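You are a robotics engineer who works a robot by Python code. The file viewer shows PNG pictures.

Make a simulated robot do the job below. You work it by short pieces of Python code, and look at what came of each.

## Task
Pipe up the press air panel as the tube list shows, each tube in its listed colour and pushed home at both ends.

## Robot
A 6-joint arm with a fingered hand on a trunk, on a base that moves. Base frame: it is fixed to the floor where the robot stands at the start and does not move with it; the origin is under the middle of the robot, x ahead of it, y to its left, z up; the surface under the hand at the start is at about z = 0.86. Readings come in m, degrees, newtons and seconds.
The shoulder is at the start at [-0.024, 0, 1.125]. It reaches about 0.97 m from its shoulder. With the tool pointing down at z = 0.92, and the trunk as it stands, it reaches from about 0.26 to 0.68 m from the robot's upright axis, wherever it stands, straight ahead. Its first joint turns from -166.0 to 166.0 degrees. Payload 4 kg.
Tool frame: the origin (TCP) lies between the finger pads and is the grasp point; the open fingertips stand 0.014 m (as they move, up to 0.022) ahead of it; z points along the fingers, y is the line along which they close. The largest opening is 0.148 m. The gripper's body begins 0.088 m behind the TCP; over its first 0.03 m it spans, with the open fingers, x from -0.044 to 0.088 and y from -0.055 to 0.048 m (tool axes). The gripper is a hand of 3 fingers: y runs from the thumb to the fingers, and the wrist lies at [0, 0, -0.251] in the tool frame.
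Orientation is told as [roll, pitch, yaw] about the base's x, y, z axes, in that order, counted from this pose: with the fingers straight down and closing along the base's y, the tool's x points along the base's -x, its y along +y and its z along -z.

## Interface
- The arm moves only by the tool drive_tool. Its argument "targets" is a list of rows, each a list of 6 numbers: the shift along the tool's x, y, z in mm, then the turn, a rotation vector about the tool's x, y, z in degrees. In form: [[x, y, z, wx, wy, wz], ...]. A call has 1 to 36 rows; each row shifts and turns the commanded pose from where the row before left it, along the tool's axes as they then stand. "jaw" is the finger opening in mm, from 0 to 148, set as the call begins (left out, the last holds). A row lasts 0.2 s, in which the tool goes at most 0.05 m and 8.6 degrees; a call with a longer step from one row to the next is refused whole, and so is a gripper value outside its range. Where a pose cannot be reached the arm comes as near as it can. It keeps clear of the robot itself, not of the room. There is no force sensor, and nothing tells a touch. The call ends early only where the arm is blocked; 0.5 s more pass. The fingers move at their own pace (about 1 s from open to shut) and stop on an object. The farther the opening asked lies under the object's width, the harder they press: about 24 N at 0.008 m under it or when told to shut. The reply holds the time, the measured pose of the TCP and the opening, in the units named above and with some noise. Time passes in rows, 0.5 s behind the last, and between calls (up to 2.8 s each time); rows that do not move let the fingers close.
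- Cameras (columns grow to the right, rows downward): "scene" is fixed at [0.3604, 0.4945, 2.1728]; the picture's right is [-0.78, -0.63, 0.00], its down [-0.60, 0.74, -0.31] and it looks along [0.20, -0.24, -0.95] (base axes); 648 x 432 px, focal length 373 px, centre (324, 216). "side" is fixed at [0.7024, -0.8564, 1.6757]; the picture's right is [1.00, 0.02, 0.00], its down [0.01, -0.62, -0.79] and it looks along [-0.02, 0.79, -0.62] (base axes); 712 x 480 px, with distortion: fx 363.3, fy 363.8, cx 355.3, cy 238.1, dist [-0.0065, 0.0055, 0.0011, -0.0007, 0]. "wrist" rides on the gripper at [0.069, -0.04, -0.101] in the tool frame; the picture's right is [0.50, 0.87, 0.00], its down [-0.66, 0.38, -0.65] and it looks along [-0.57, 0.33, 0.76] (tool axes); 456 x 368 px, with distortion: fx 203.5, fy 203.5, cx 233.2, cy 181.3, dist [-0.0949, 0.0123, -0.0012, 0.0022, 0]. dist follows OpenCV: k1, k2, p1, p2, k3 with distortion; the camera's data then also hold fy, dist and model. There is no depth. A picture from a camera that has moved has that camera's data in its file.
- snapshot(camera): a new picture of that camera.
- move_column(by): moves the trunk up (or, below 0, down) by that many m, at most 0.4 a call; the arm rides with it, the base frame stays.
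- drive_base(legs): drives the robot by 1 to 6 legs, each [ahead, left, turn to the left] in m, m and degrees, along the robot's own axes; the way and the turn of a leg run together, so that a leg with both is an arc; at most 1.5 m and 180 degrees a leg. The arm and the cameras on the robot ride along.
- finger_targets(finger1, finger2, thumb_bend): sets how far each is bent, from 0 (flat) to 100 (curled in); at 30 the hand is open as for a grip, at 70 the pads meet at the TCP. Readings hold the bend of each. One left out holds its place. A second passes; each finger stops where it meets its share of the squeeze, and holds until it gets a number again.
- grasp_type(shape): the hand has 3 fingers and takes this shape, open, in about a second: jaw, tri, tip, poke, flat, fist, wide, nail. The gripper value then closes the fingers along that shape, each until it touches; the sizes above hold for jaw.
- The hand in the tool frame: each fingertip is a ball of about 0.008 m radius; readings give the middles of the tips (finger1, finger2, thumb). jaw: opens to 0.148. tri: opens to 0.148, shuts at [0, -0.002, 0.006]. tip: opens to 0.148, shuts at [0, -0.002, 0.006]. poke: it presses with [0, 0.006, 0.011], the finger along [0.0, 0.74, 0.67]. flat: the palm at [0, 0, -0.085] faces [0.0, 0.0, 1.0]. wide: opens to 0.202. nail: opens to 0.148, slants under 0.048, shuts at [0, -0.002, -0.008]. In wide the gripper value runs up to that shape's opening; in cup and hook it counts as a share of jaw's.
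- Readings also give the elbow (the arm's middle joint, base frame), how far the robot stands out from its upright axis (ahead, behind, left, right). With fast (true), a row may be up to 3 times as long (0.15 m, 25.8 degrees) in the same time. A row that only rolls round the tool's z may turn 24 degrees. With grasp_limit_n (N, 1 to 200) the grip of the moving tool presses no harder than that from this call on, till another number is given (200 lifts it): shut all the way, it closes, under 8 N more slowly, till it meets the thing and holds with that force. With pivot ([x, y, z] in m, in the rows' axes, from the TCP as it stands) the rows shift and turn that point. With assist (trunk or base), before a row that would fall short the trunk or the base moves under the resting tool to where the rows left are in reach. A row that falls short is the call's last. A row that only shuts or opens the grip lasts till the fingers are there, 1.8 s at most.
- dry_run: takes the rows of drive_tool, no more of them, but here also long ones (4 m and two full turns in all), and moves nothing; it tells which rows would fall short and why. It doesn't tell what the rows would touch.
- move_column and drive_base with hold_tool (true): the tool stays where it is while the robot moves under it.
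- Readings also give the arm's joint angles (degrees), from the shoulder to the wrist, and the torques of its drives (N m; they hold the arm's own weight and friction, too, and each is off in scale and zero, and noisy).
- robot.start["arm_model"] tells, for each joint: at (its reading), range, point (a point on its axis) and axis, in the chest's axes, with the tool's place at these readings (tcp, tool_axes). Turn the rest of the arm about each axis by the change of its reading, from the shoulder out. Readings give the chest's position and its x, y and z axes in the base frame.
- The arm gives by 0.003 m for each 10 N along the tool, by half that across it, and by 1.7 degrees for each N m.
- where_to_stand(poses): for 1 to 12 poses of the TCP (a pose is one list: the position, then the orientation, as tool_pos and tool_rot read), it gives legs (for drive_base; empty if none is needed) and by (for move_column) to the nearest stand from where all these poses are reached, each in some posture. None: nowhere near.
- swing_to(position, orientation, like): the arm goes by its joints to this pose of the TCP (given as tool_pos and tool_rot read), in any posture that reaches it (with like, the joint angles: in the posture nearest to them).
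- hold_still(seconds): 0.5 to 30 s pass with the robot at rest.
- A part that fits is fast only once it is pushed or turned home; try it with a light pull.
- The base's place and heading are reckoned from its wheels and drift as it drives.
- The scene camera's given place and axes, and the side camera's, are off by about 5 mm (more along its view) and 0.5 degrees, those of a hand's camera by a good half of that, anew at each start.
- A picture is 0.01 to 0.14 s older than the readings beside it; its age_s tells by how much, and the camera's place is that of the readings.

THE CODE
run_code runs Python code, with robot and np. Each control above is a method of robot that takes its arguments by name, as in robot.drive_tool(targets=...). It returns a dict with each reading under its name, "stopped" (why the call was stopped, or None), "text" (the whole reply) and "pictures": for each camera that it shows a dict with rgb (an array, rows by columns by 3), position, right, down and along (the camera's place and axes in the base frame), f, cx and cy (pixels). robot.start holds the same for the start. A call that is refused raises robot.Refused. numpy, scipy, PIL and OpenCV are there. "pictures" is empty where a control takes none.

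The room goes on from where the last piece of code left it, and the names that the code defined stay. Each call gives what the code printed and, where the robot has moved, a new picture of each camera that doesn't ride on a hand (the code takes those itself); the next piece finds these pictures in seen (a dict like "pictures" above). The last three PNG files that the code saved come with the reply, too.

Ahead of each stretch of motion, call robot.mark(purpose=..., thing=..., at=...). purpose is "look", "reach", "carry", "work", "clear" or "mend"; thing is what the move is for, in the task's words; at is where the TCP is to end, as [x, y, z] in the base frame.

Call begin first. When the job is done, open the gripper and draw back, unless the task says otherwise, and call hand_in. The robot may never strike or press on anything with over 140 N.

Request:
begin()

```text
The code runs in /workdir/runs/start0.
time: 0.0
tool_pos: [0.2502, 0.341, 1.3374]
tool_rot: [0.0, -0.1, 0.0]
opening: 0.148
shape: jaw
bend: [30.0, 30.0, 30.0]
fingertips: [[0.0717, 0.0408, 0.0053], [-0.0716, 0.041, 0.0064], [0.0001, -0.0814, 0.006]]
joint angles: [-58.4, 5.8, 0.0, 69.2, -6.6, 100.8, -33.1]
joint torques: [-0.51, -10.37, -1.24, -7.07, 0.02, 0.02, 0.15]
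elbow: [0.0654, 0.0654, 1.4866]
trunk travel left (down, up): [-0.275, 0.042]
robot x, y, heading: [0.0001, 0.0021, -0.2]
stands out: [0.332, 0.278, 0.394, 0.26]
chest position: [-0.0538, 0.0001, 1.1304]
chest axes: [[0.9912, 0.0, -0.1322], [0.0, 1.0, 0.0], [0.1322, 0.0, 0.9912]]
at 0 s; pictures: scene, side
```

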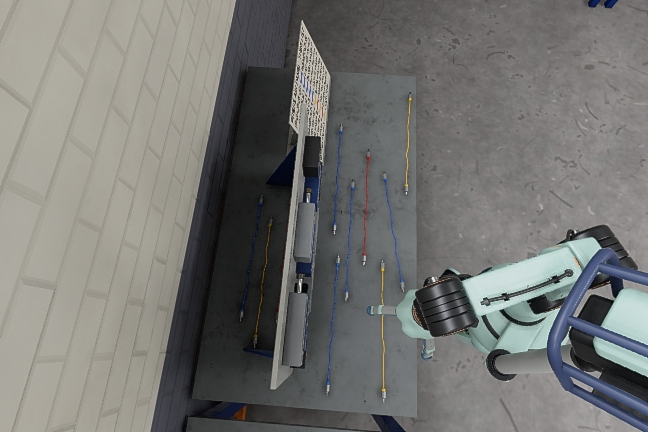

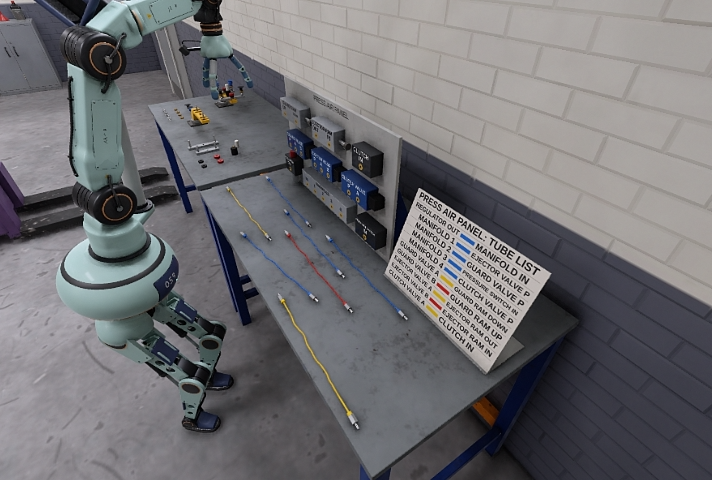

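```python
import numpy as np, cv2, json
from PIL import Image
print(robot.start.keys())
for k,v in robot.start.items():
    if k not in('pictures','text'): print(k,v)
P=robot.start['pictures']
for c in P:
    print(c,{k:v for k,v in P[c].items() if k!='rgb'})
def up(rgb,box,s,name):
    x0,y0,x1,y1=box
    im=cv2.resize(rgb[y0:y1,x0:x1],None,fx=s,fy=s,interpolation=cv2.INTER_CUBIC)
    Image.fromarray(im).save(name)
up(P['side']['rgb'],(370,170,570,390),5,'a.png')
up(P['side']['rgb'],(260,70,420,270),6,'b.png')
w=robot.snapshot(camera='wrist')
print(w.keys())
W=w['pictures']['wrist']
print({k:v for k,v in W.items() if k!='rgb'})
up(W['rgb'],(0,0,456,368),2.5,'c.png')
```

```text
dict_keys(['stopped', 'text', 'time', 'tool_pos', 'tool_rot', 'opening', 'shape', 'bend', 'fingertips', 'joint angles', 'joint torques', 'elbow', 'trunk travel left (down, up)', 'robot x, y, heading', 'stands out', 'chest position', 'chest axes', 'pictures', 'arm_model'])
stopped None
time 0.0
tool_pos [0.2502, 0.341, 1.3374]
tool_rot [0.0, -0.1, 0.0]
opening 0.148
shape jaw
bend [30.0, 30.0, 30.0]
fingertips [[0.0717, 0.0408, 0.0053], [-0.0716, 0.041, 0.0064], [0.0001, -0.0814, 0.006]]
joint angles [-58.4, 5.8, 0.0, 69.2, -6.6, 100.8, -33.1]
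joint torques [-0.51, -10.37, -1.24, -7.07, 0.02, 0.02, 0.15]
elbow [0.0654, 0.0654, 1.4866]
trunk travel left (down, up) [-0.275, 0.042]
robot x, y, heading [0.0001, 0.0021, -0.2]
stands out [0.332, 0.278, 0.394, 0.26]
chest position [-0.0538, 0.0001, 1.1304]
chest axes [[0.9912, 0.0, -0.1322], [0.0, 1.0, 0.0], [0.1322, 0.0, 0.9912]]
arm_model {'at': [-58.36, 5.85, 0.0, 69.22, -6.63, 100.8, -33.08], 'range': [[-164.0, 164.0], [-84.0, 118.0], [0.0, 0.0], [2.0, 147.0], [-164.0, 164.0], [-115.0, 115.0], [-172.0, 172.0]], 'point': [[0.03, 0.0, -0.1675], [0.03, 0.0, 0.0], [0.036, 0.0097, 0.1117], [0.0698, 0.0647, 0.3686], [0.1208, 0.1473, 0.4338], [0.2399, 0.3406, 0.4944], [0.2492, 0.3407, 0.425]], 'axis': [[0.0, 0.0, -1.0], [-0.8514, 0.5245, 0.0], [0.0, 0.0, 0.0], [-0.8514, 0.5245, 0.0], [0.5068, 0.8226, 0.2577], [-0.8301, 0.5464, -0.1115], [0.1334, 0.0004, -0.9911]], 'slides': [False, False, False, False, False, False, False], 'tcp': [0.2733, 0.3407, 0.2459], 'tool_axes': [[-0.9911, 0.0007, -0.1334], [0.0006, 1.0, 0.0005], [0.1334, 0.0004, -0.9911]]}
scene {'position': array([0.3604, 0.4945, 2.1728]), 'right': array([-0.7756, -0.6313,  0.    ]), 'down': array([-0.5996,  0.7367, -0.3127]), 'along': array([ 0.1974, -0.2426, -0.9498]), 'f': 373.1, 'cx': 324.0, 'cy': 216.0, 'age_s': 0.112}
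wrist {'position': array([0.1793, 0.3006, 1.4376]), 'right': array([-0.499 ,  0.8666, -0.001 ]), 'down': array([0.6546, 0.3777, 0.6549]), 'along': array([ 0.5678,  0.3261, -0.7558]), 'f': 203.5, 'cx': 233.2, 'cy': 181.3, 'fy': 203.5, 'dist': array([-0.0949,  0.0123, -0.0012,  0.0022,  0.    ]), 'model': 'radial', 'age_s': 0.08}
side {'position': array([ 0.7024, -0.8564,  1.6757]), 'right': array([0.9997, 0.0241, 0.    ]), 'down': array([ 0.0149, -0.6188, -0.7854]), 'along': array([-0.0189,  0.7851, -0.619 ]), 'f': 363.3, 'cx': 355.3, 'cy': 238.1, 'fy': 363.8, 'dist': array([-0.0065,  0.0055,  0.0011, -0.0007,  0.    ]), 'model': 'radial', 'age_s': 0.083}
dict_keys(['stopped', 'text', 'taken', 'pictures'])
{'position': array([0.1793, 0.3006, 1.4376]), 'right': array([-0.499 ,  0.8666, -0.001 ]), 'down': array([0.6546, 0.3777, 0.6549]), 'along': array([ 0.5678,  0.3261, -0.7558]), 'f': 203.5, 'cx': 233.2, 'cy': 181.3, 'fy': 203.5, 'dist': array([-0.0949,  0.0123, -0.0012,  0.0022,  0.    ]), 'model': 'radial', 'age_s': 0.08}
at 0 s; pictures: a.png, b.png, c.png
```

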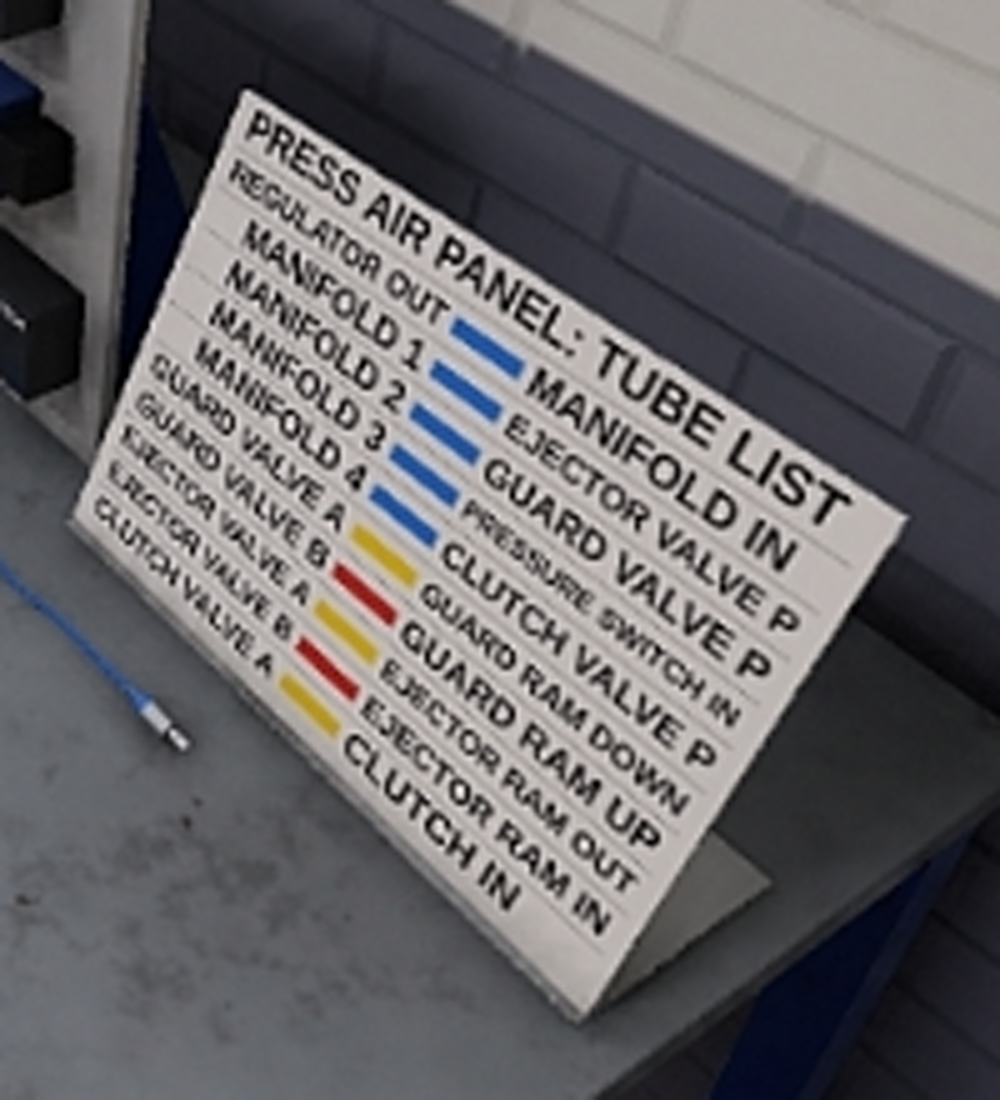

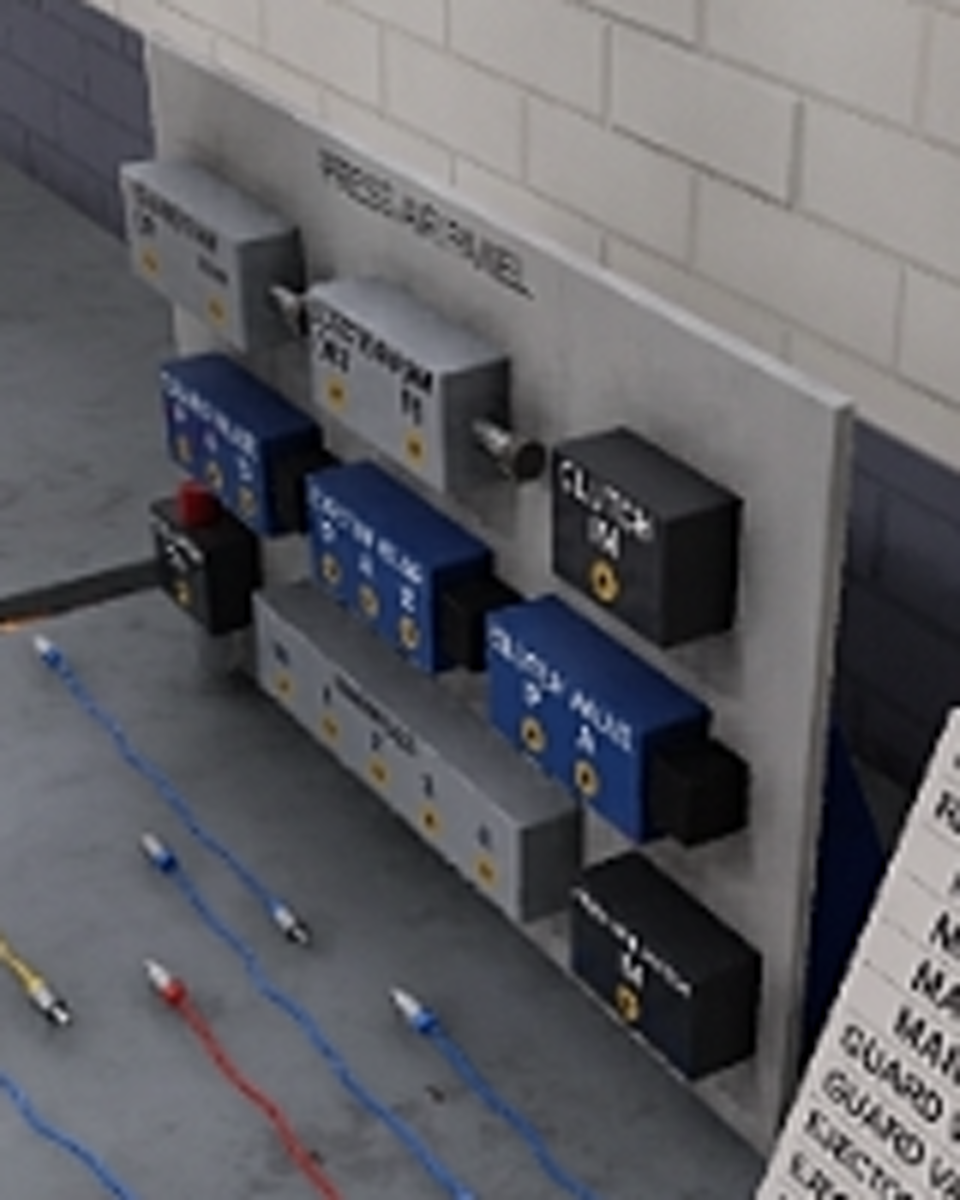

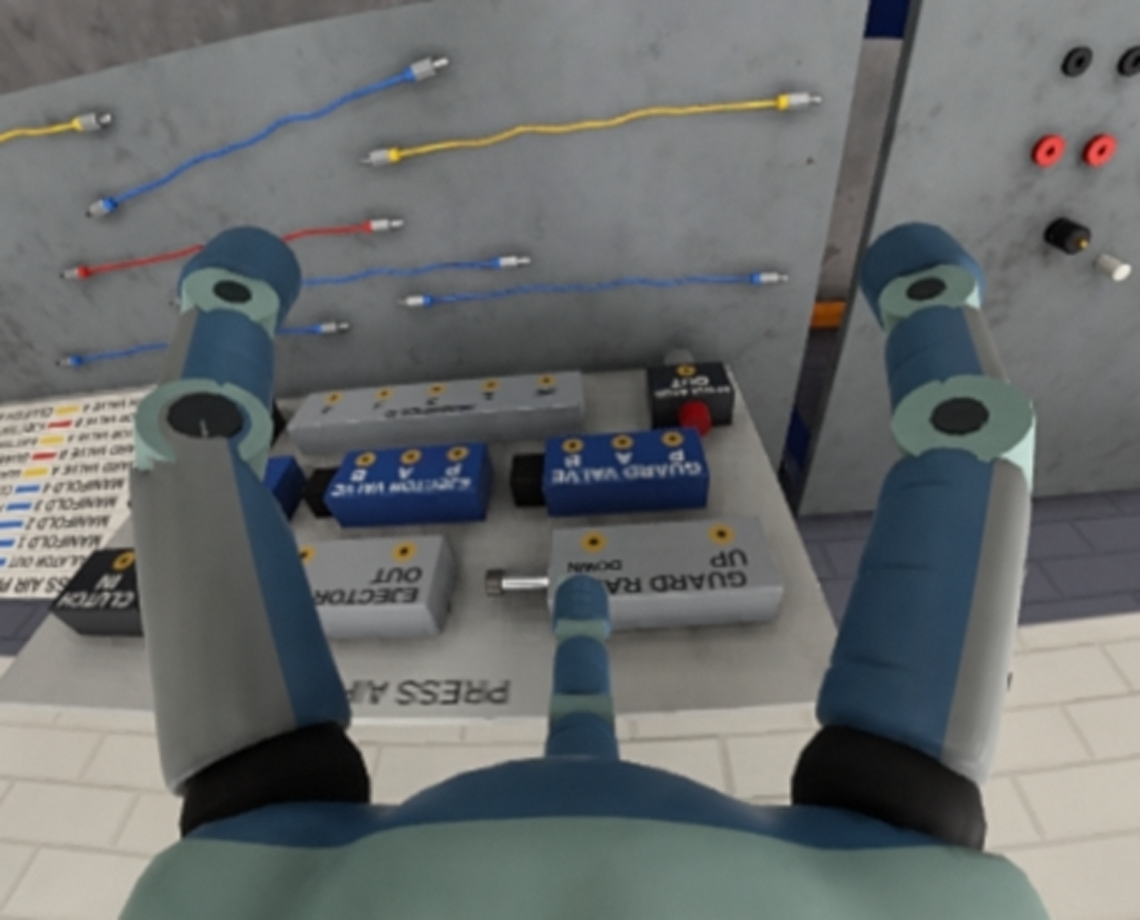

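```python
up(P['scene']['rgb'],(180,10,440,230),4.5,'a.png')
up(P['scene']['rgb'],(180,210,440,432),4.5,'b.png')
up(P['side']['rgb'],(190,160,430,440),4.2,'c.png')
```

```text
at 0 s; pictures: a.png, b.png, c.png
```

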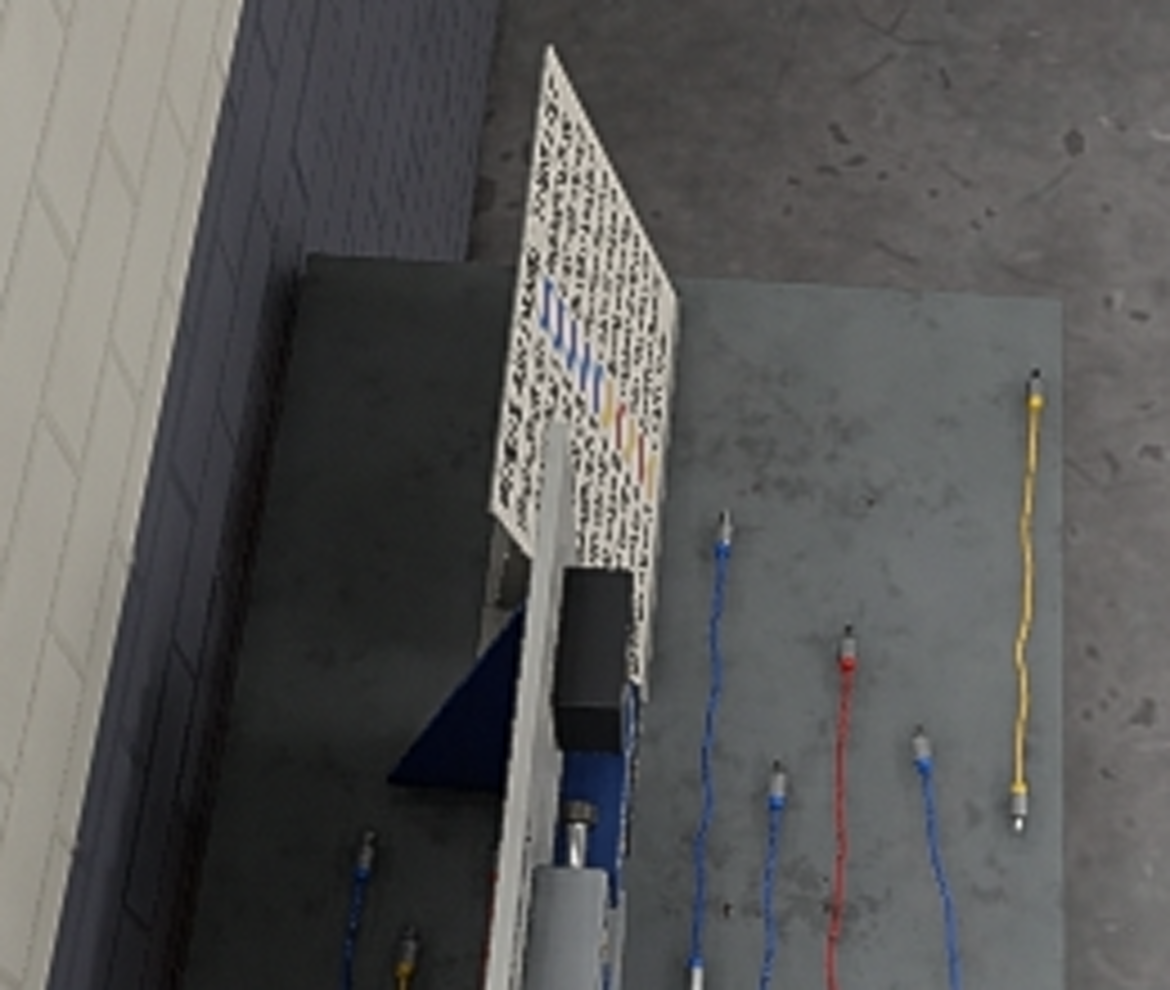

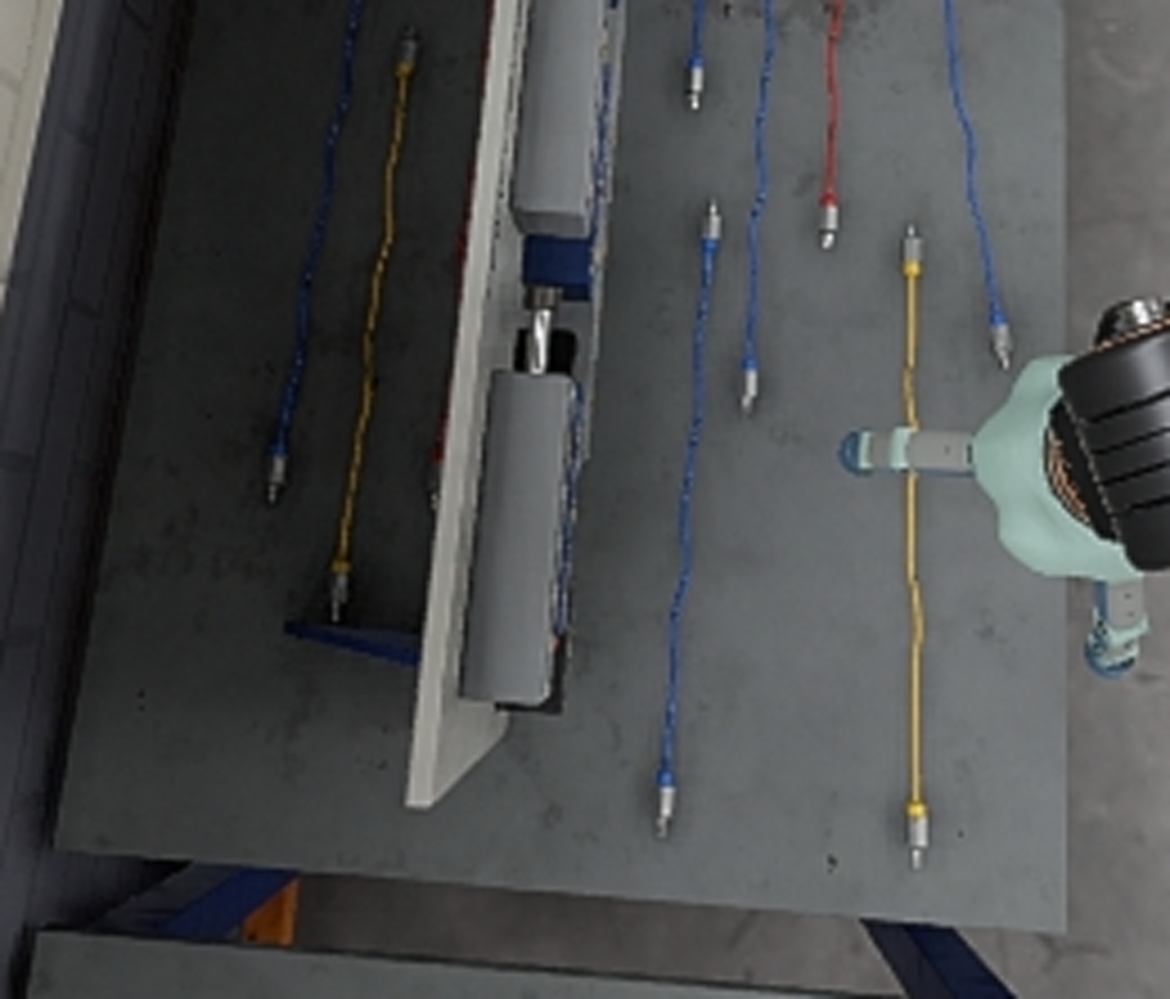

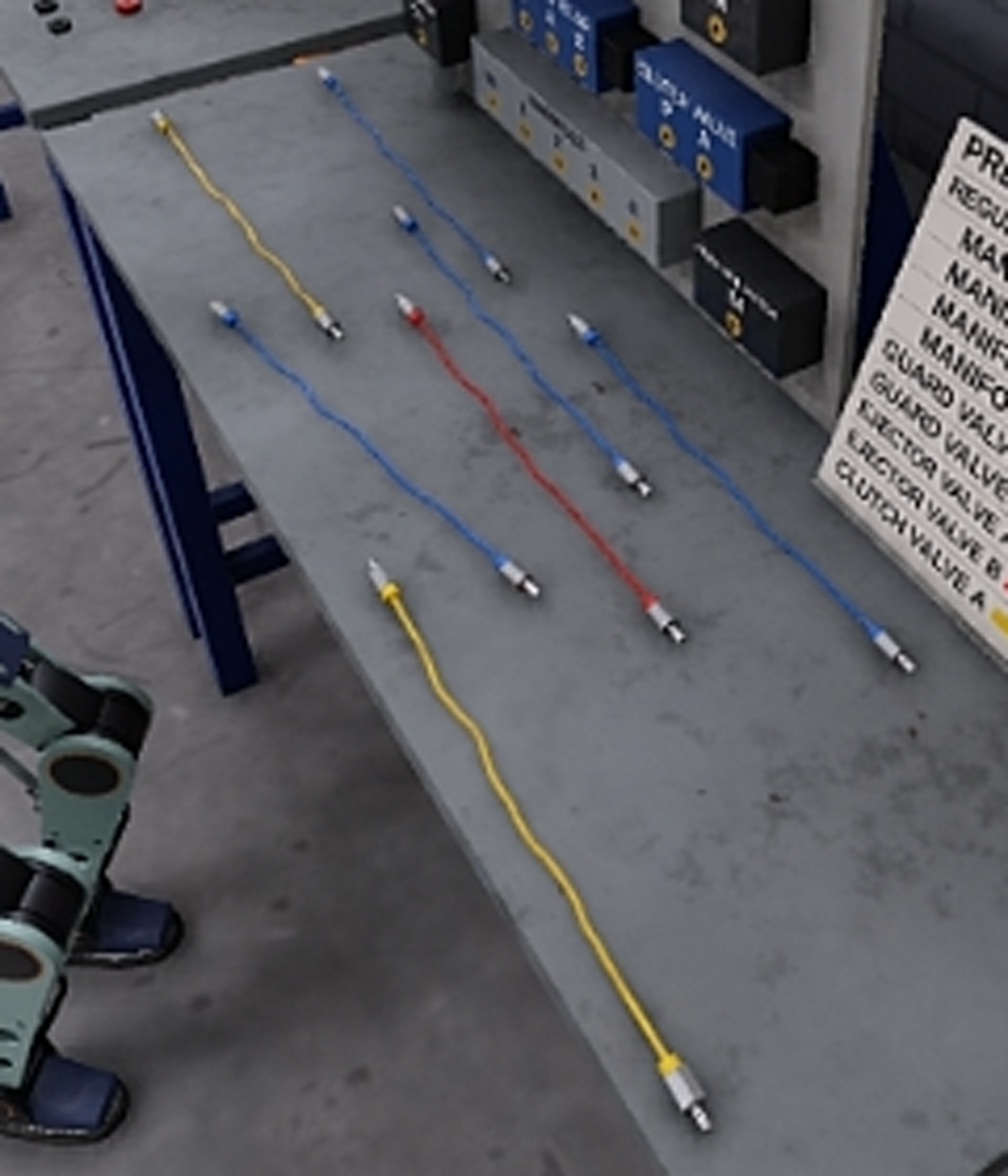

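```python
from scipy.spatial.transform import Rotation as Rot
from scipy.optimize import least_squares
np.set_printoptions(precision=4,suppress=True,linewidth=160)
def camR(c):
    R=np.array([c['right'],c['down'],c['along']],float)
    U,S,Vt=np.linalg.svd(R); return U@Vt
def camK(c):
    return np.array([[c['f'],0,c['cx']],[0,c.get('fy',c['f']),c['cy']],[0,0,1.]]), np.array(c.get('dist',np.zeros(5)),float)
def proj(c,X):
    X=np.atleast_2d(np.array(X,float)); K,d=camK(c)
    Y=(X-c['position'])@camR(c).T
    x=Y[:,0]/Y[:,2]; y=Y[:,1]/Y[:,2]; r2=x*x+y*y
    k=1+d[0]*r2+d[1]*r2**2+d[4]*r2**3
    xd=x*k+2*d[2]*x*y+d[3]*(r2+2*x*x); yd=y*k+d[2]*(r2+2*y*y)+2*d[3]*x*y
    return np.c_[K[0,0]*xd+K[0,2],K[1,1]*yd+K[1,2]]
def ray(c,uv):
    K,d=camK(c)
    p=cv2.undistortPointsIter(np.array(uv,float).reshape(-1,1,2),K,d,None,None,(3,100,1e-10)).reshape(-1,2)
    r=np.c_[p,np.ones(len(p))]@camR(c)
    r/=np.linalg.norm(r,axis=1)[:,None]
    return r[0] if np.ndim(uv)==1 else r
def onplane(c,uv,p0,n):
    r=ray(c,uv); o=np.array(c['position'])
    t=((np.array(p0)-o)@n)/(r@n)
    return o+r*(t[...,None] if np.ndim(t) else t)
def onz(c,uv,z): return onplane(c,uv,[0,0,z],np.array([0,0,1.]))
def tri(obs):
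    A=np.zeros((3,3));b=np.zeros(3)
    for c,uv in obs:
        r=ray(c,uv);M=np.eye(3)-np.outer(r,r);A+=M;b+=M@c['position']
    X=np.linalg.solve(A,b)
    return X,[np.round(proj(c,X)[0]-uv,1) for c,uv in obs]
def avg(cam,n=8):
    ps=[robot.snapshot(camera=cam)['pictures'][cam] for i in range(n)]
    c=dict(ps[-1]); c['rgb']=np.clip(np.mean([p['rgb'].astype(float) for p in ps],0)+.5,0,255).astype(np.uint8)
    for k in('position','right','down','along'): c[k]=np.mean([p[k] for p in ps],0)
    return c
S0=avg('scene');D0=avg('side');W0=avg('wrist')
def grid(c,box,s,name=None,step=10,pts=None,gain=1.0,gamma=1.0):
    rgb=c['rgb'] if isinstance(c,dict) else c
    x0,y0,x1,y1=[int(round(b)) for b in box]
    H,Wd=rgb.shape[:2]
    M=np.array([[s,0,-x0*s+(s-1)/2],[0,s,-y0*s+(s-1)/2]],float)
    im=cv2.warpAffine(rgb,M,(int((x1-x0)*s),int((y1-y0)*s)),flags=cv2.INTER_CUBIC)
    if gain!=1 or gamma!=1: im=np.clip(255*(im/255.)**gamma*gain,0,255).astype(np.uint8)
    im=np.ascontiguousarray(im)
    if step:
      for x in range((x0//step+1)*step,x1,step):
        X=int((x-x0+.5)*s); cv2.line(im,(X,0),(X,8),(255,255,0),1); cv2.putText(im,str(x),(X-12,20),0,.38,(255,255,0),1)
        for y in range((y0//step+1)*step,y1,step):
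            cv2.circle(im,(X,int((y-y0+.5)*s)),1,(0,255,255),-1)
      for y in range((y0//step+1)*step,y1,step):
        Y=int((y-y0+.5)*s); cv2.line(im,(0,Y),(8,Y),(255,255,0),1); cv2.putText(im,str(y),(10,Y+4),0,.38,(255,255,0),1)
    if pts is not None:
        for p in np.atleast_2d(pts):
            if np.all(np.abs(p)<5000):
                cv2.drawMarker(im,(int((p[0]-x0+.5)*s),int((p[1]-y0+.5)*s)),(255,0,255),cv2.MARKER_CROSS,9,1)
    if name: Image.fromarray(im).save(name)
    return im
grid(D0,(270,70,410,260),6,'a.png')
grid(W0,(0,120,340,300),3.6,'b.png',step=20)
grid(S0,(225,180,320,400),5,'c.png',gamma=0.6)
print(np.std([robot.snapshot(camera='wrist')['pictures']['wrist']['position'] for i in range(5)],0))
```

```text
[0. 0. 0.]
at 0 s; pictures: a.png, b.png, c.png
```

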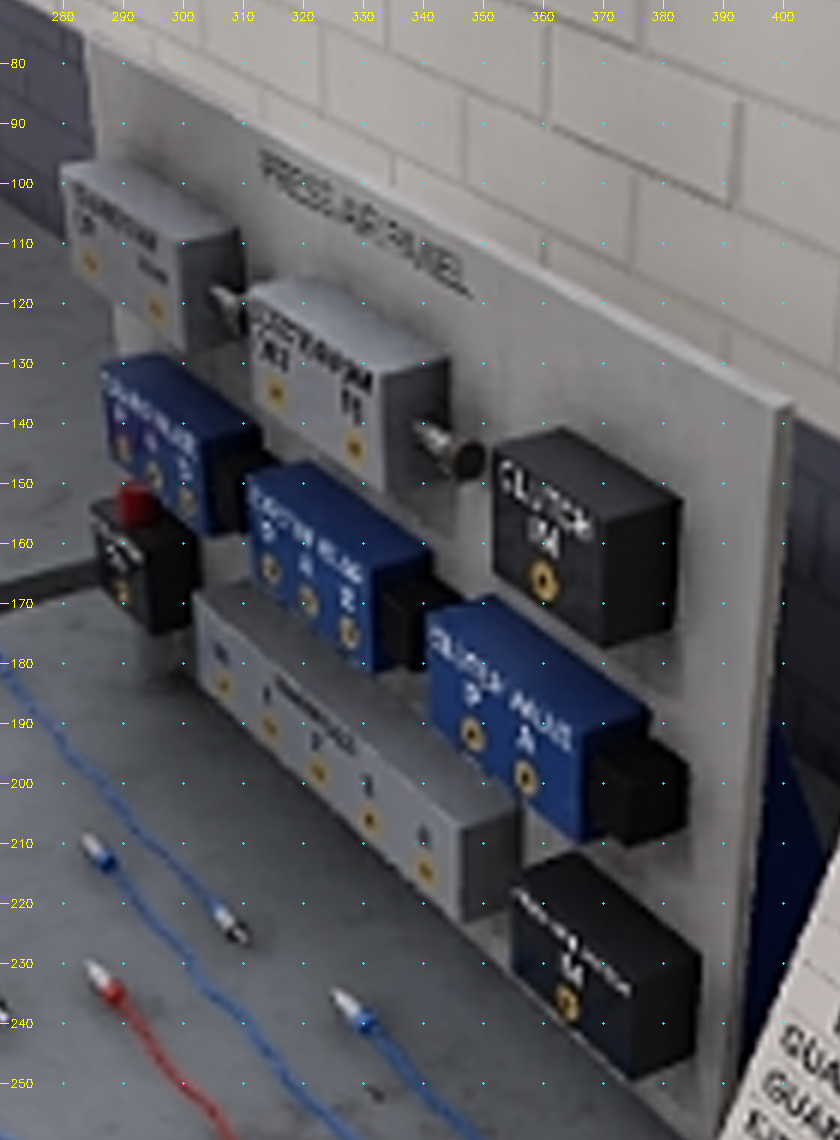

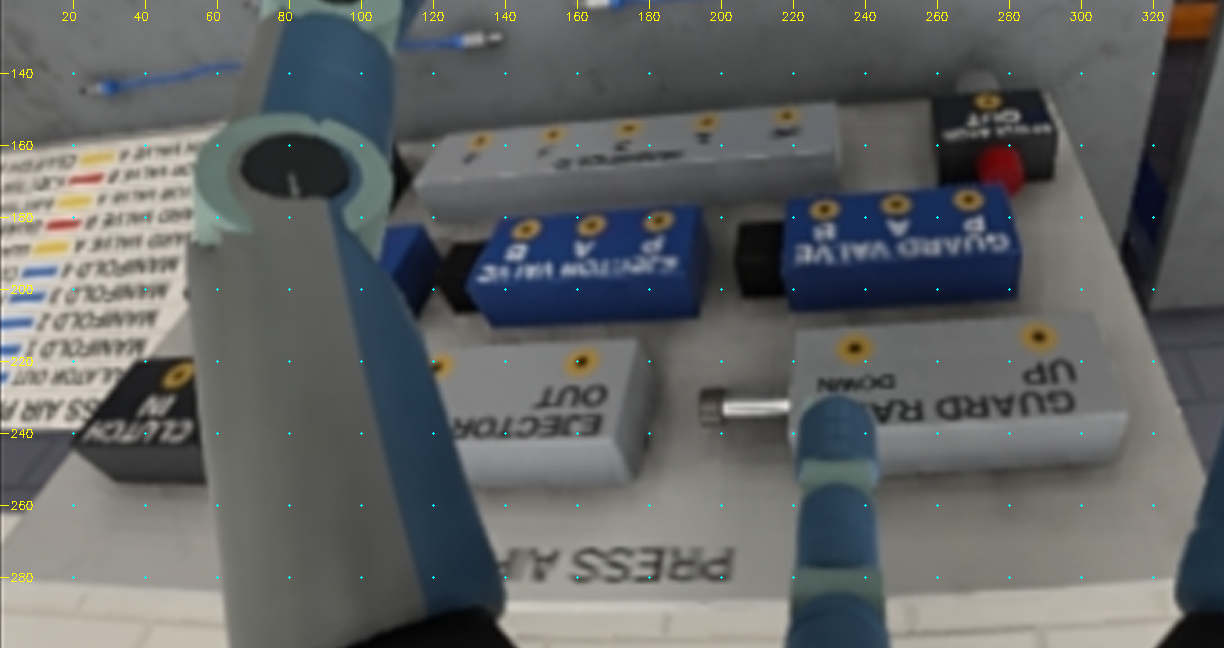

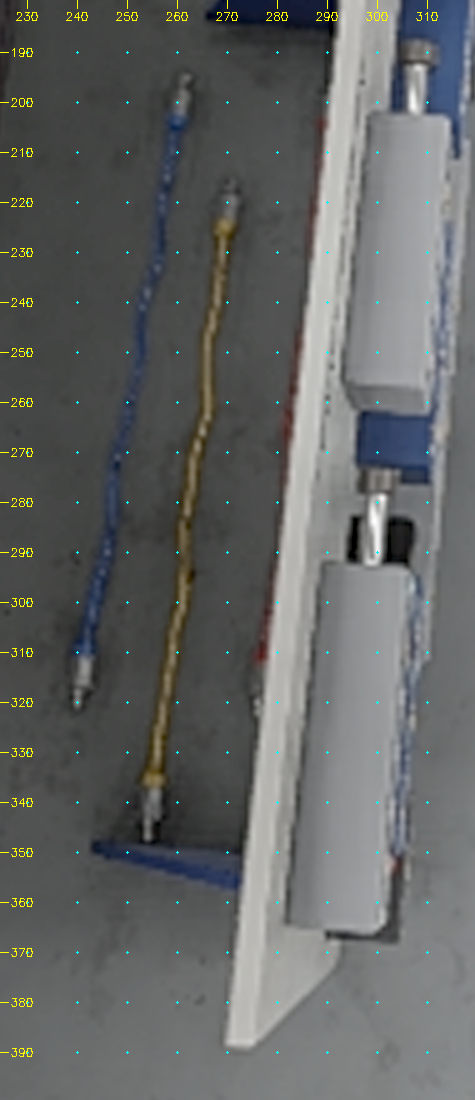

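```python
def ringc(c,uv,r=4):
    rgb=c['rgb'].astype(float); u,v=uv
    for it in range(3):
        x0,y0=int(round(u))-r,int(round(v))-r
        p=rgb[y0:y0+2*r+1,x0:x0+2*r+1]
        w=(p[...,0]+p[...,1])/2-p[...,2]
        b=np.percentile(w,25); w=np.clip(w-b-0.3*(w.max()-b),0,None)
        w=np.minimum(w,0.6*w.max())
        yy,xx=np.mgrid[y0:y0+2*r+1,x0:x0+2*r+1]
        u,v=(w*xx).sum()/w.sum(),(w*yy).sum()/w.sum()
    return np.array([u,v])
def a6(x,y): return (270+x/6-.5,70+y/6-.5)
def b36(x,y): return (x/3.6-.5,120+y/3.6-.5)
ps={'GR_UP':(90,263),'GR_DN':(156,310),'ER_OUT':(276,393),'ER_IN':(355,447),'CL_IN':(544,580),'GV_P':(123,447),'GV_A':(154,476),'GV_B':(187,501),
'EV_P':(270,570),'EV_A':(309,601),'EV_B':(349,632),'CV_P':(472,734),'CV_A':(526,778),'REG':(123,594),'M_IN':(224,684),'M1':(271,727),'M2':(318,772),'M3':(370,820),'M4':(426,871),'PS':(567,1005)}
pw={'GR_UP':(1039,337),'GR_DN':(855,348),'ER_OUT':(582,361),'CL_IN':(177,375),'GV_P':(968,199),'GV_A':(897,204),'GV_B':(824,209),'EV_P':(659,220),'EV_A':(591,225),'EV_B':(526,229),'REG':(988,101),'M_IN':(787,116),'M1':(707,122),'M2':(628,128),'M3':(553,134),'M4':(481,140)}
uS={k:ringc(D0,a6(*v),3 if k[:2]in('GV','RE','GR') else 4) for k,v in ps.items()}
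uW={k:ringc(W0,b36(*v),6) for k,v in pw.items()}
X0={}
for k in uW:
    X,e=tri([(D0,uS[k]),(W0,uW[k])]);X0[k]=X;print(k,X,e)
grid(S0,(320,80,425,240),7,'a.png')
grid(S0,(315,240,425,410),7,'b.png')
grid(W0,(0,0,340,160),3.6,'c.png',step=20)
```

```text
GR_UP [0.3921 0.547  1.181 ] [array([-0.2,  0.4]), array([0.1, 0.8])]
GR_DN [0.449  0.4642 1.1809] [array([-0.1,  0.2]), array([0. , 0.5])]
ER_OUT [0.537  0.3365 1.1817] [array([-0.1,  0.1]), array([0. , 0.3])]
CL_IN [0.6939 0.1099 1.1821] [array([ 0.1, -0.1]), array([ 0. , -0.2])]
GV_P [0.3972 0.5246 1.0617] [array([ 0.1, -0.1]), array([-0. , -0.3])]
GV_A [0.4229 0.4816 1.0536] [array([ 1.4, -1.7]), array([-0.2, -3.5])]
GV_B [0.4531 0.445  1.0577] [array([ 0.8, -1. ]), array([-0.1, -2. ])]
EV_P [0.5109 0.3502 1.067 ] [array([ 0.7, -0.8]), array([-0.1, -1.7])]
EV_A [0.5463 0.3118 1.0572] [array([ 1. , -1.2]), array([-0.1, -2.1])]
EV_B [0.5739 0.2729 1.0576] [array([ 0.8, -0.9]), array([-0.1, -1.7])]
REG [0.3863 0.5524 0.9415] [array([-0.1,  0.1]), array([-0. ,  0.3])]
M_IN [0.4765 0.4213 0.9418] [array([-0.1,  0.1]), array([0. , 0.1])]
M1 [0.5135 0.3677 0.942 ] [array([ 0., -0.]), array([-0., -0.])]
M2 [0.5504 0.3144 0.9425] [array([ 0., -0.]), array([-0., -0.])]
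M3 [0.5876 0.2608 0.9418] [array([ 0.1, -0.1]), array([-0. , -0.2])]
M4 [0.6245 0.2075 0.942 ] [array([ 0.1, -0.1]), array([-0. , -0.2])]
at 0 s; pictures: a.png, b.png, c.png
```

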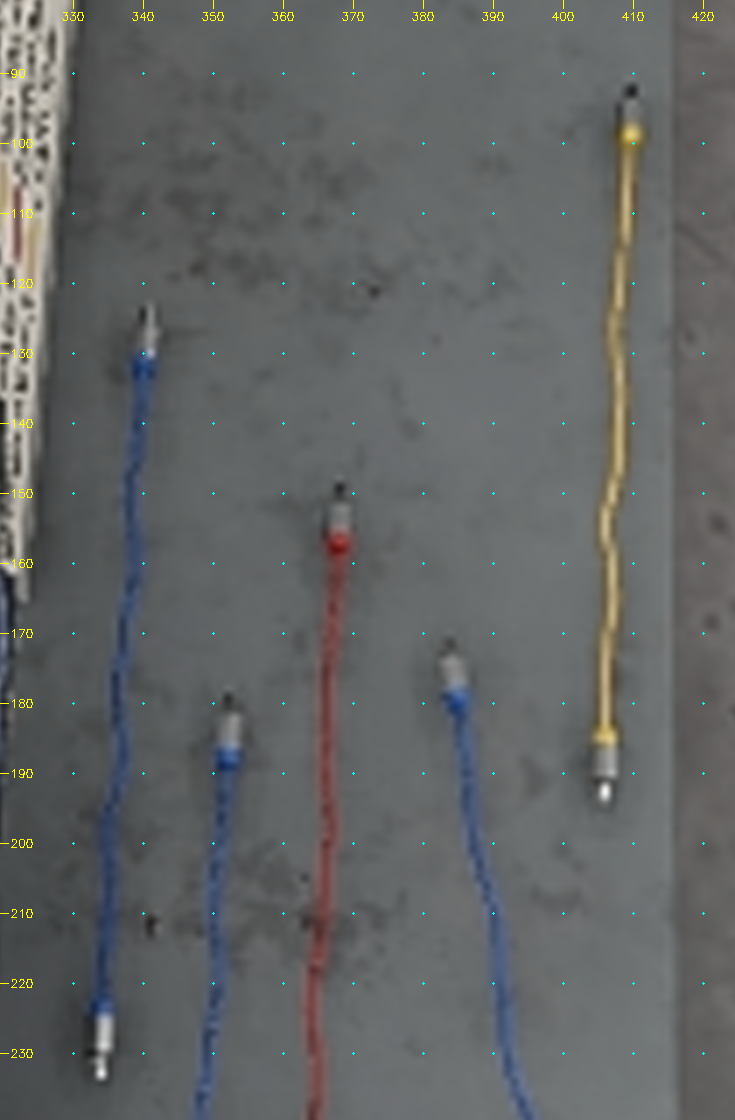

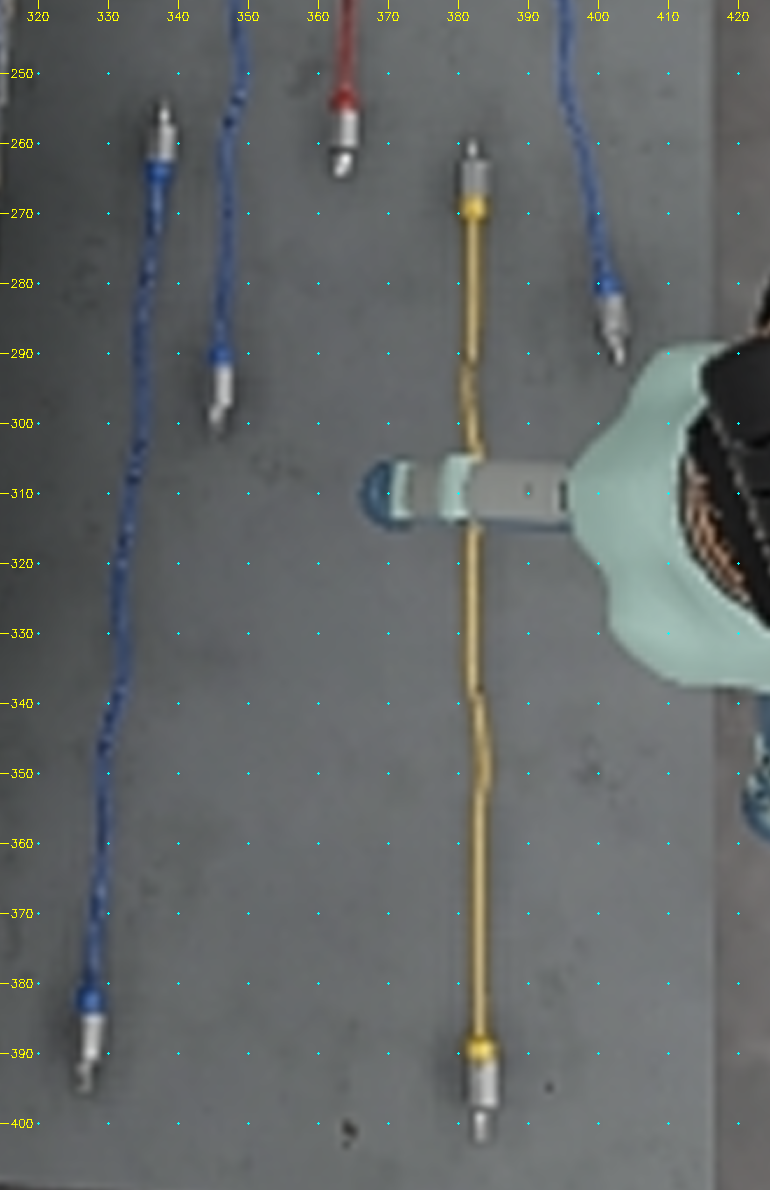

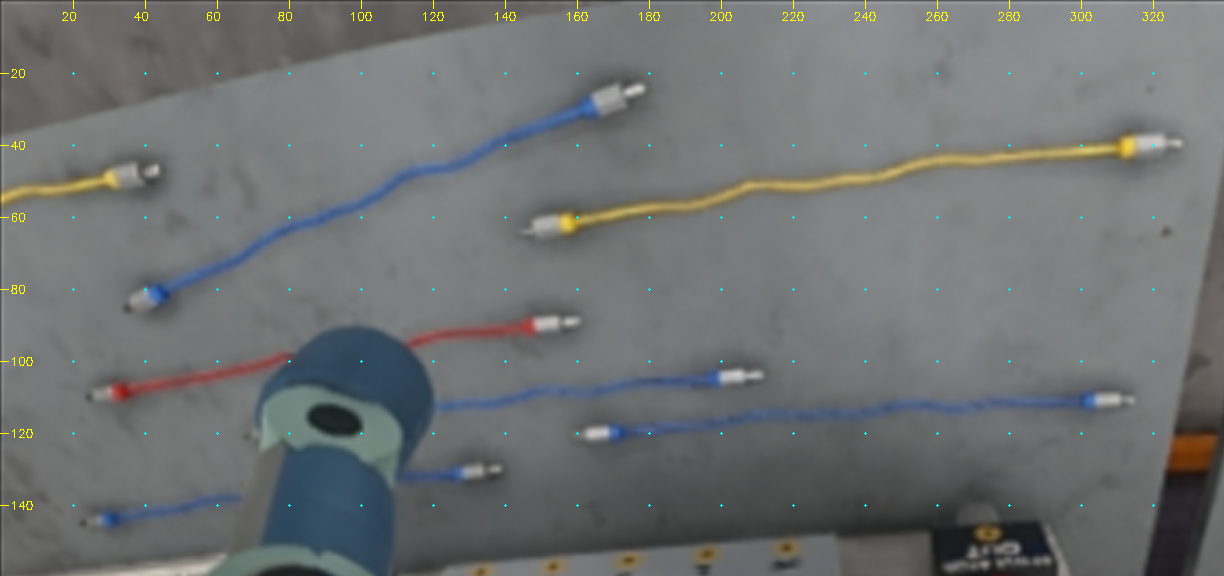

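```python
TH=np.radians(34.6)
Q=Rot.from_euler('z',TH).as_matrix()   # panel axes -> base
toP=lambda X: np.array(X)@Q
toB=lambda X: np.array(X)@Q.T
def ringc(c,uv,r=4):
    rgb=c['rgb'].astype(float); u,v=uv
    for it in range(3):
        x0,y0=int(round(u))-r,int(round(v))-r
        p=rgb[y0:y0+2*r+1,x0:x0+2*r+1]
        w=(p[...,0]+p[...,1])/2-p[...,2]
        w=np.clip(w-max(8,0.3*w.max()),0,None)
        w=np.minimum(w,0.6*w.max())
        yy,xx=np.mgrid[y0:y0+2*r+1,x0:x0+2*r+1]
        u,v=(w*xx).sum()/w.sum(),(w*yy).sum()/w.sum()
    return np.array([u,v])
uS={k:ringc(D0,a6(*v),3 if k[:2]in('GV','RE','GR') else 4) for k,v in ps.items()}
uW={k:ringc(W0,b36(*v),6) for k,v in pw.items()}
for k in uW:
    X,e=tri([(D0,uS[k]),(W0,uW[k])]);X0[k]=X;print(k,toP(X),e)
for k in uS:
    if k not in uW: print(k,toP(onplane(D0,uS[k],toB([0.632 if k[0]!='C' or k[1]=='L' else 0.627,0,0]),Q[:,0])))
sa=lambda x,y:(320+x/7-.5,80+y/7-.5)
sb=lambda x,y:(315+x/7-.5,240+y/7-.5)
wc=lambda x,y:(x/3.6-.5,y/3.6-.5)
dd=lambda x,y:(190+x/4.2-.5,160+y/4.2-.5)
# (collar, tip) in scene, wrist, side ; R = right end (-b), L = left end (+b)
obs={
'Y1R':([sa(631,133),sa(631,86)],None,[dd(670,1063),dd(707,1130)]),
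'Y1L':([sa(606,736),sa(604,802)],[wc(111,179),wc(160,171)],[dd(388,592),dd(371,560)]),
'B1R':([sa(456,700),sa(450,640)],[wc(157,294),wc(124,307)],[dd(501,564),dd(538,595)]),
'B1L':([sb(608,286),sb(621,364)],[wc(589,107),wc(645,89)],[dd(230,320),dd(211,302)]),
'Y2R':([sb(474,208),sb(472,141)],[wc(567,223),wc(521,231)],[dd(317,313),dd(341,337)]),
'Y2L':([sb(481,1049),sb(481,1141)],[wc(1128,146),wc(1183,142)],[dd(163,125),dd(153,110)]),
'R1R':([sa(338,543),sa(340,484)],[wc(121,391),wc(86,396)],[dd(651,604),dd(684,639)]),
'R1L':([sb(344,101),sb(341,176)],[wc(528,325),wc(581,321)],[dd(414,315),dd(397,294)]),
'B2R':([sa(228,757),sa(229,694)],None,[dd(620,464),dd(650,494)]),
'B2L':([sb(221,357),sb(215,432)],[wc(714,378),wc(763,374)],[dd(410,224),dd(394,205)]),
'B3R':([sa(144,366),sa(148,304)],[wc(111,519),wc(80,522)],[dd(875,634),dd(914,669)]),
'B3L':([sa(104,1006),sa(100,1080)],[wc(457,473),wc(503,468)],[dd(590,337),dd(569,315)]),
'B4R':([sb(159,170),sb(165,103)],[wc(616,433),wc(577,433)],[dd(489,257),dd(510,280)]),
'B4L':([sb(91,1001),sb(84,1090)],[wc(1088,401),wc(1135,399)],[dd(333,84),dd(319,68)]),
}
for k,(s,w,d) in obs.items():
    out=[]
    for i in range(2):
        o=[(S0,s[i]),(D0,d[i])]+([(W0,w[i])] if w else [])
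        X,e=tri(o); out.append(toP(X))
    print(k,out[0],out[1],round(np.linalg.norm(out[0]-out[1]),4),e)
sc=lambda x,y:(225+x/5-.5,180+y/5-.5)
for k,p in {'B5R':[sc(177,122),sc(187,72)],'B5L':[sc(85,648),sc(77,710)],'Y3R':[sc(224,228),sc(231,178)],'Y3L':[sc(154,779),sc(149,842)],'R2L':[sc(261,655),sc(257,718)],'R2R':[sc(322,118)],'gussetL':[sc(93,848)],'gussetR':[sc(208,17)]}.items():
    print(k,[toP(onz(S0,q,0.868)) for q in p])
print('panel top corners')
X,e=tri([(S0,sc(255,1047)),(D0,a6(85,35))]);print(toP(X),e)
X,e=tri([(S0,(180+568/4.5-.5,10+424/4.5-.5)),(D0,a6(778,408))]);print(toP(X),e)
X,e=tri([(S0,(180+548/4.5-.5,10+424/4.5-.5)),(D0,a6(793,402))]);print(toP(X),e)
print('table',[toP(onz(S0,q,0.86)) for q in [(248,66),(415.5,76.5),(416.5,416.5),(192,398)]])
print('sign',[toP(tri([(S0,(180+a/4.5,10+b/4.5)),(D0,(370+c/5,170+d/5))])[0]) for a,b,c,d in [(548,45,907,517),(678,298,585,1022),(492,510,246,90),(645,700,70,522)]])
```

```text
code5:15: RuntimeWarning: invalid value encountered in scalar divide
  u,v=(w*xx).sum()/w.sum(),(w*yy).sum()/w.sum()
Traceback (most recent call last):
  File "code5", line 17, in <module>
    uS={k:ringc(D0,a6(*v),3 if k[:2]in('GV','RE','GR') else 4) for k,v in ps.items()}
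          ~~~~~^^^^^^^^^^^^^^^^^^^^^^^^^^^^^^^^^^^^^^^^^^^^^^^
  File "code5", line 9, in ringc
    x0,y0=int(round(u))-r,int(round(v))-r
              ~~~~~^^^
ValueError: cannot convert float NaN to integer
at 0 s; pictures: none, as the robot has not moved
```

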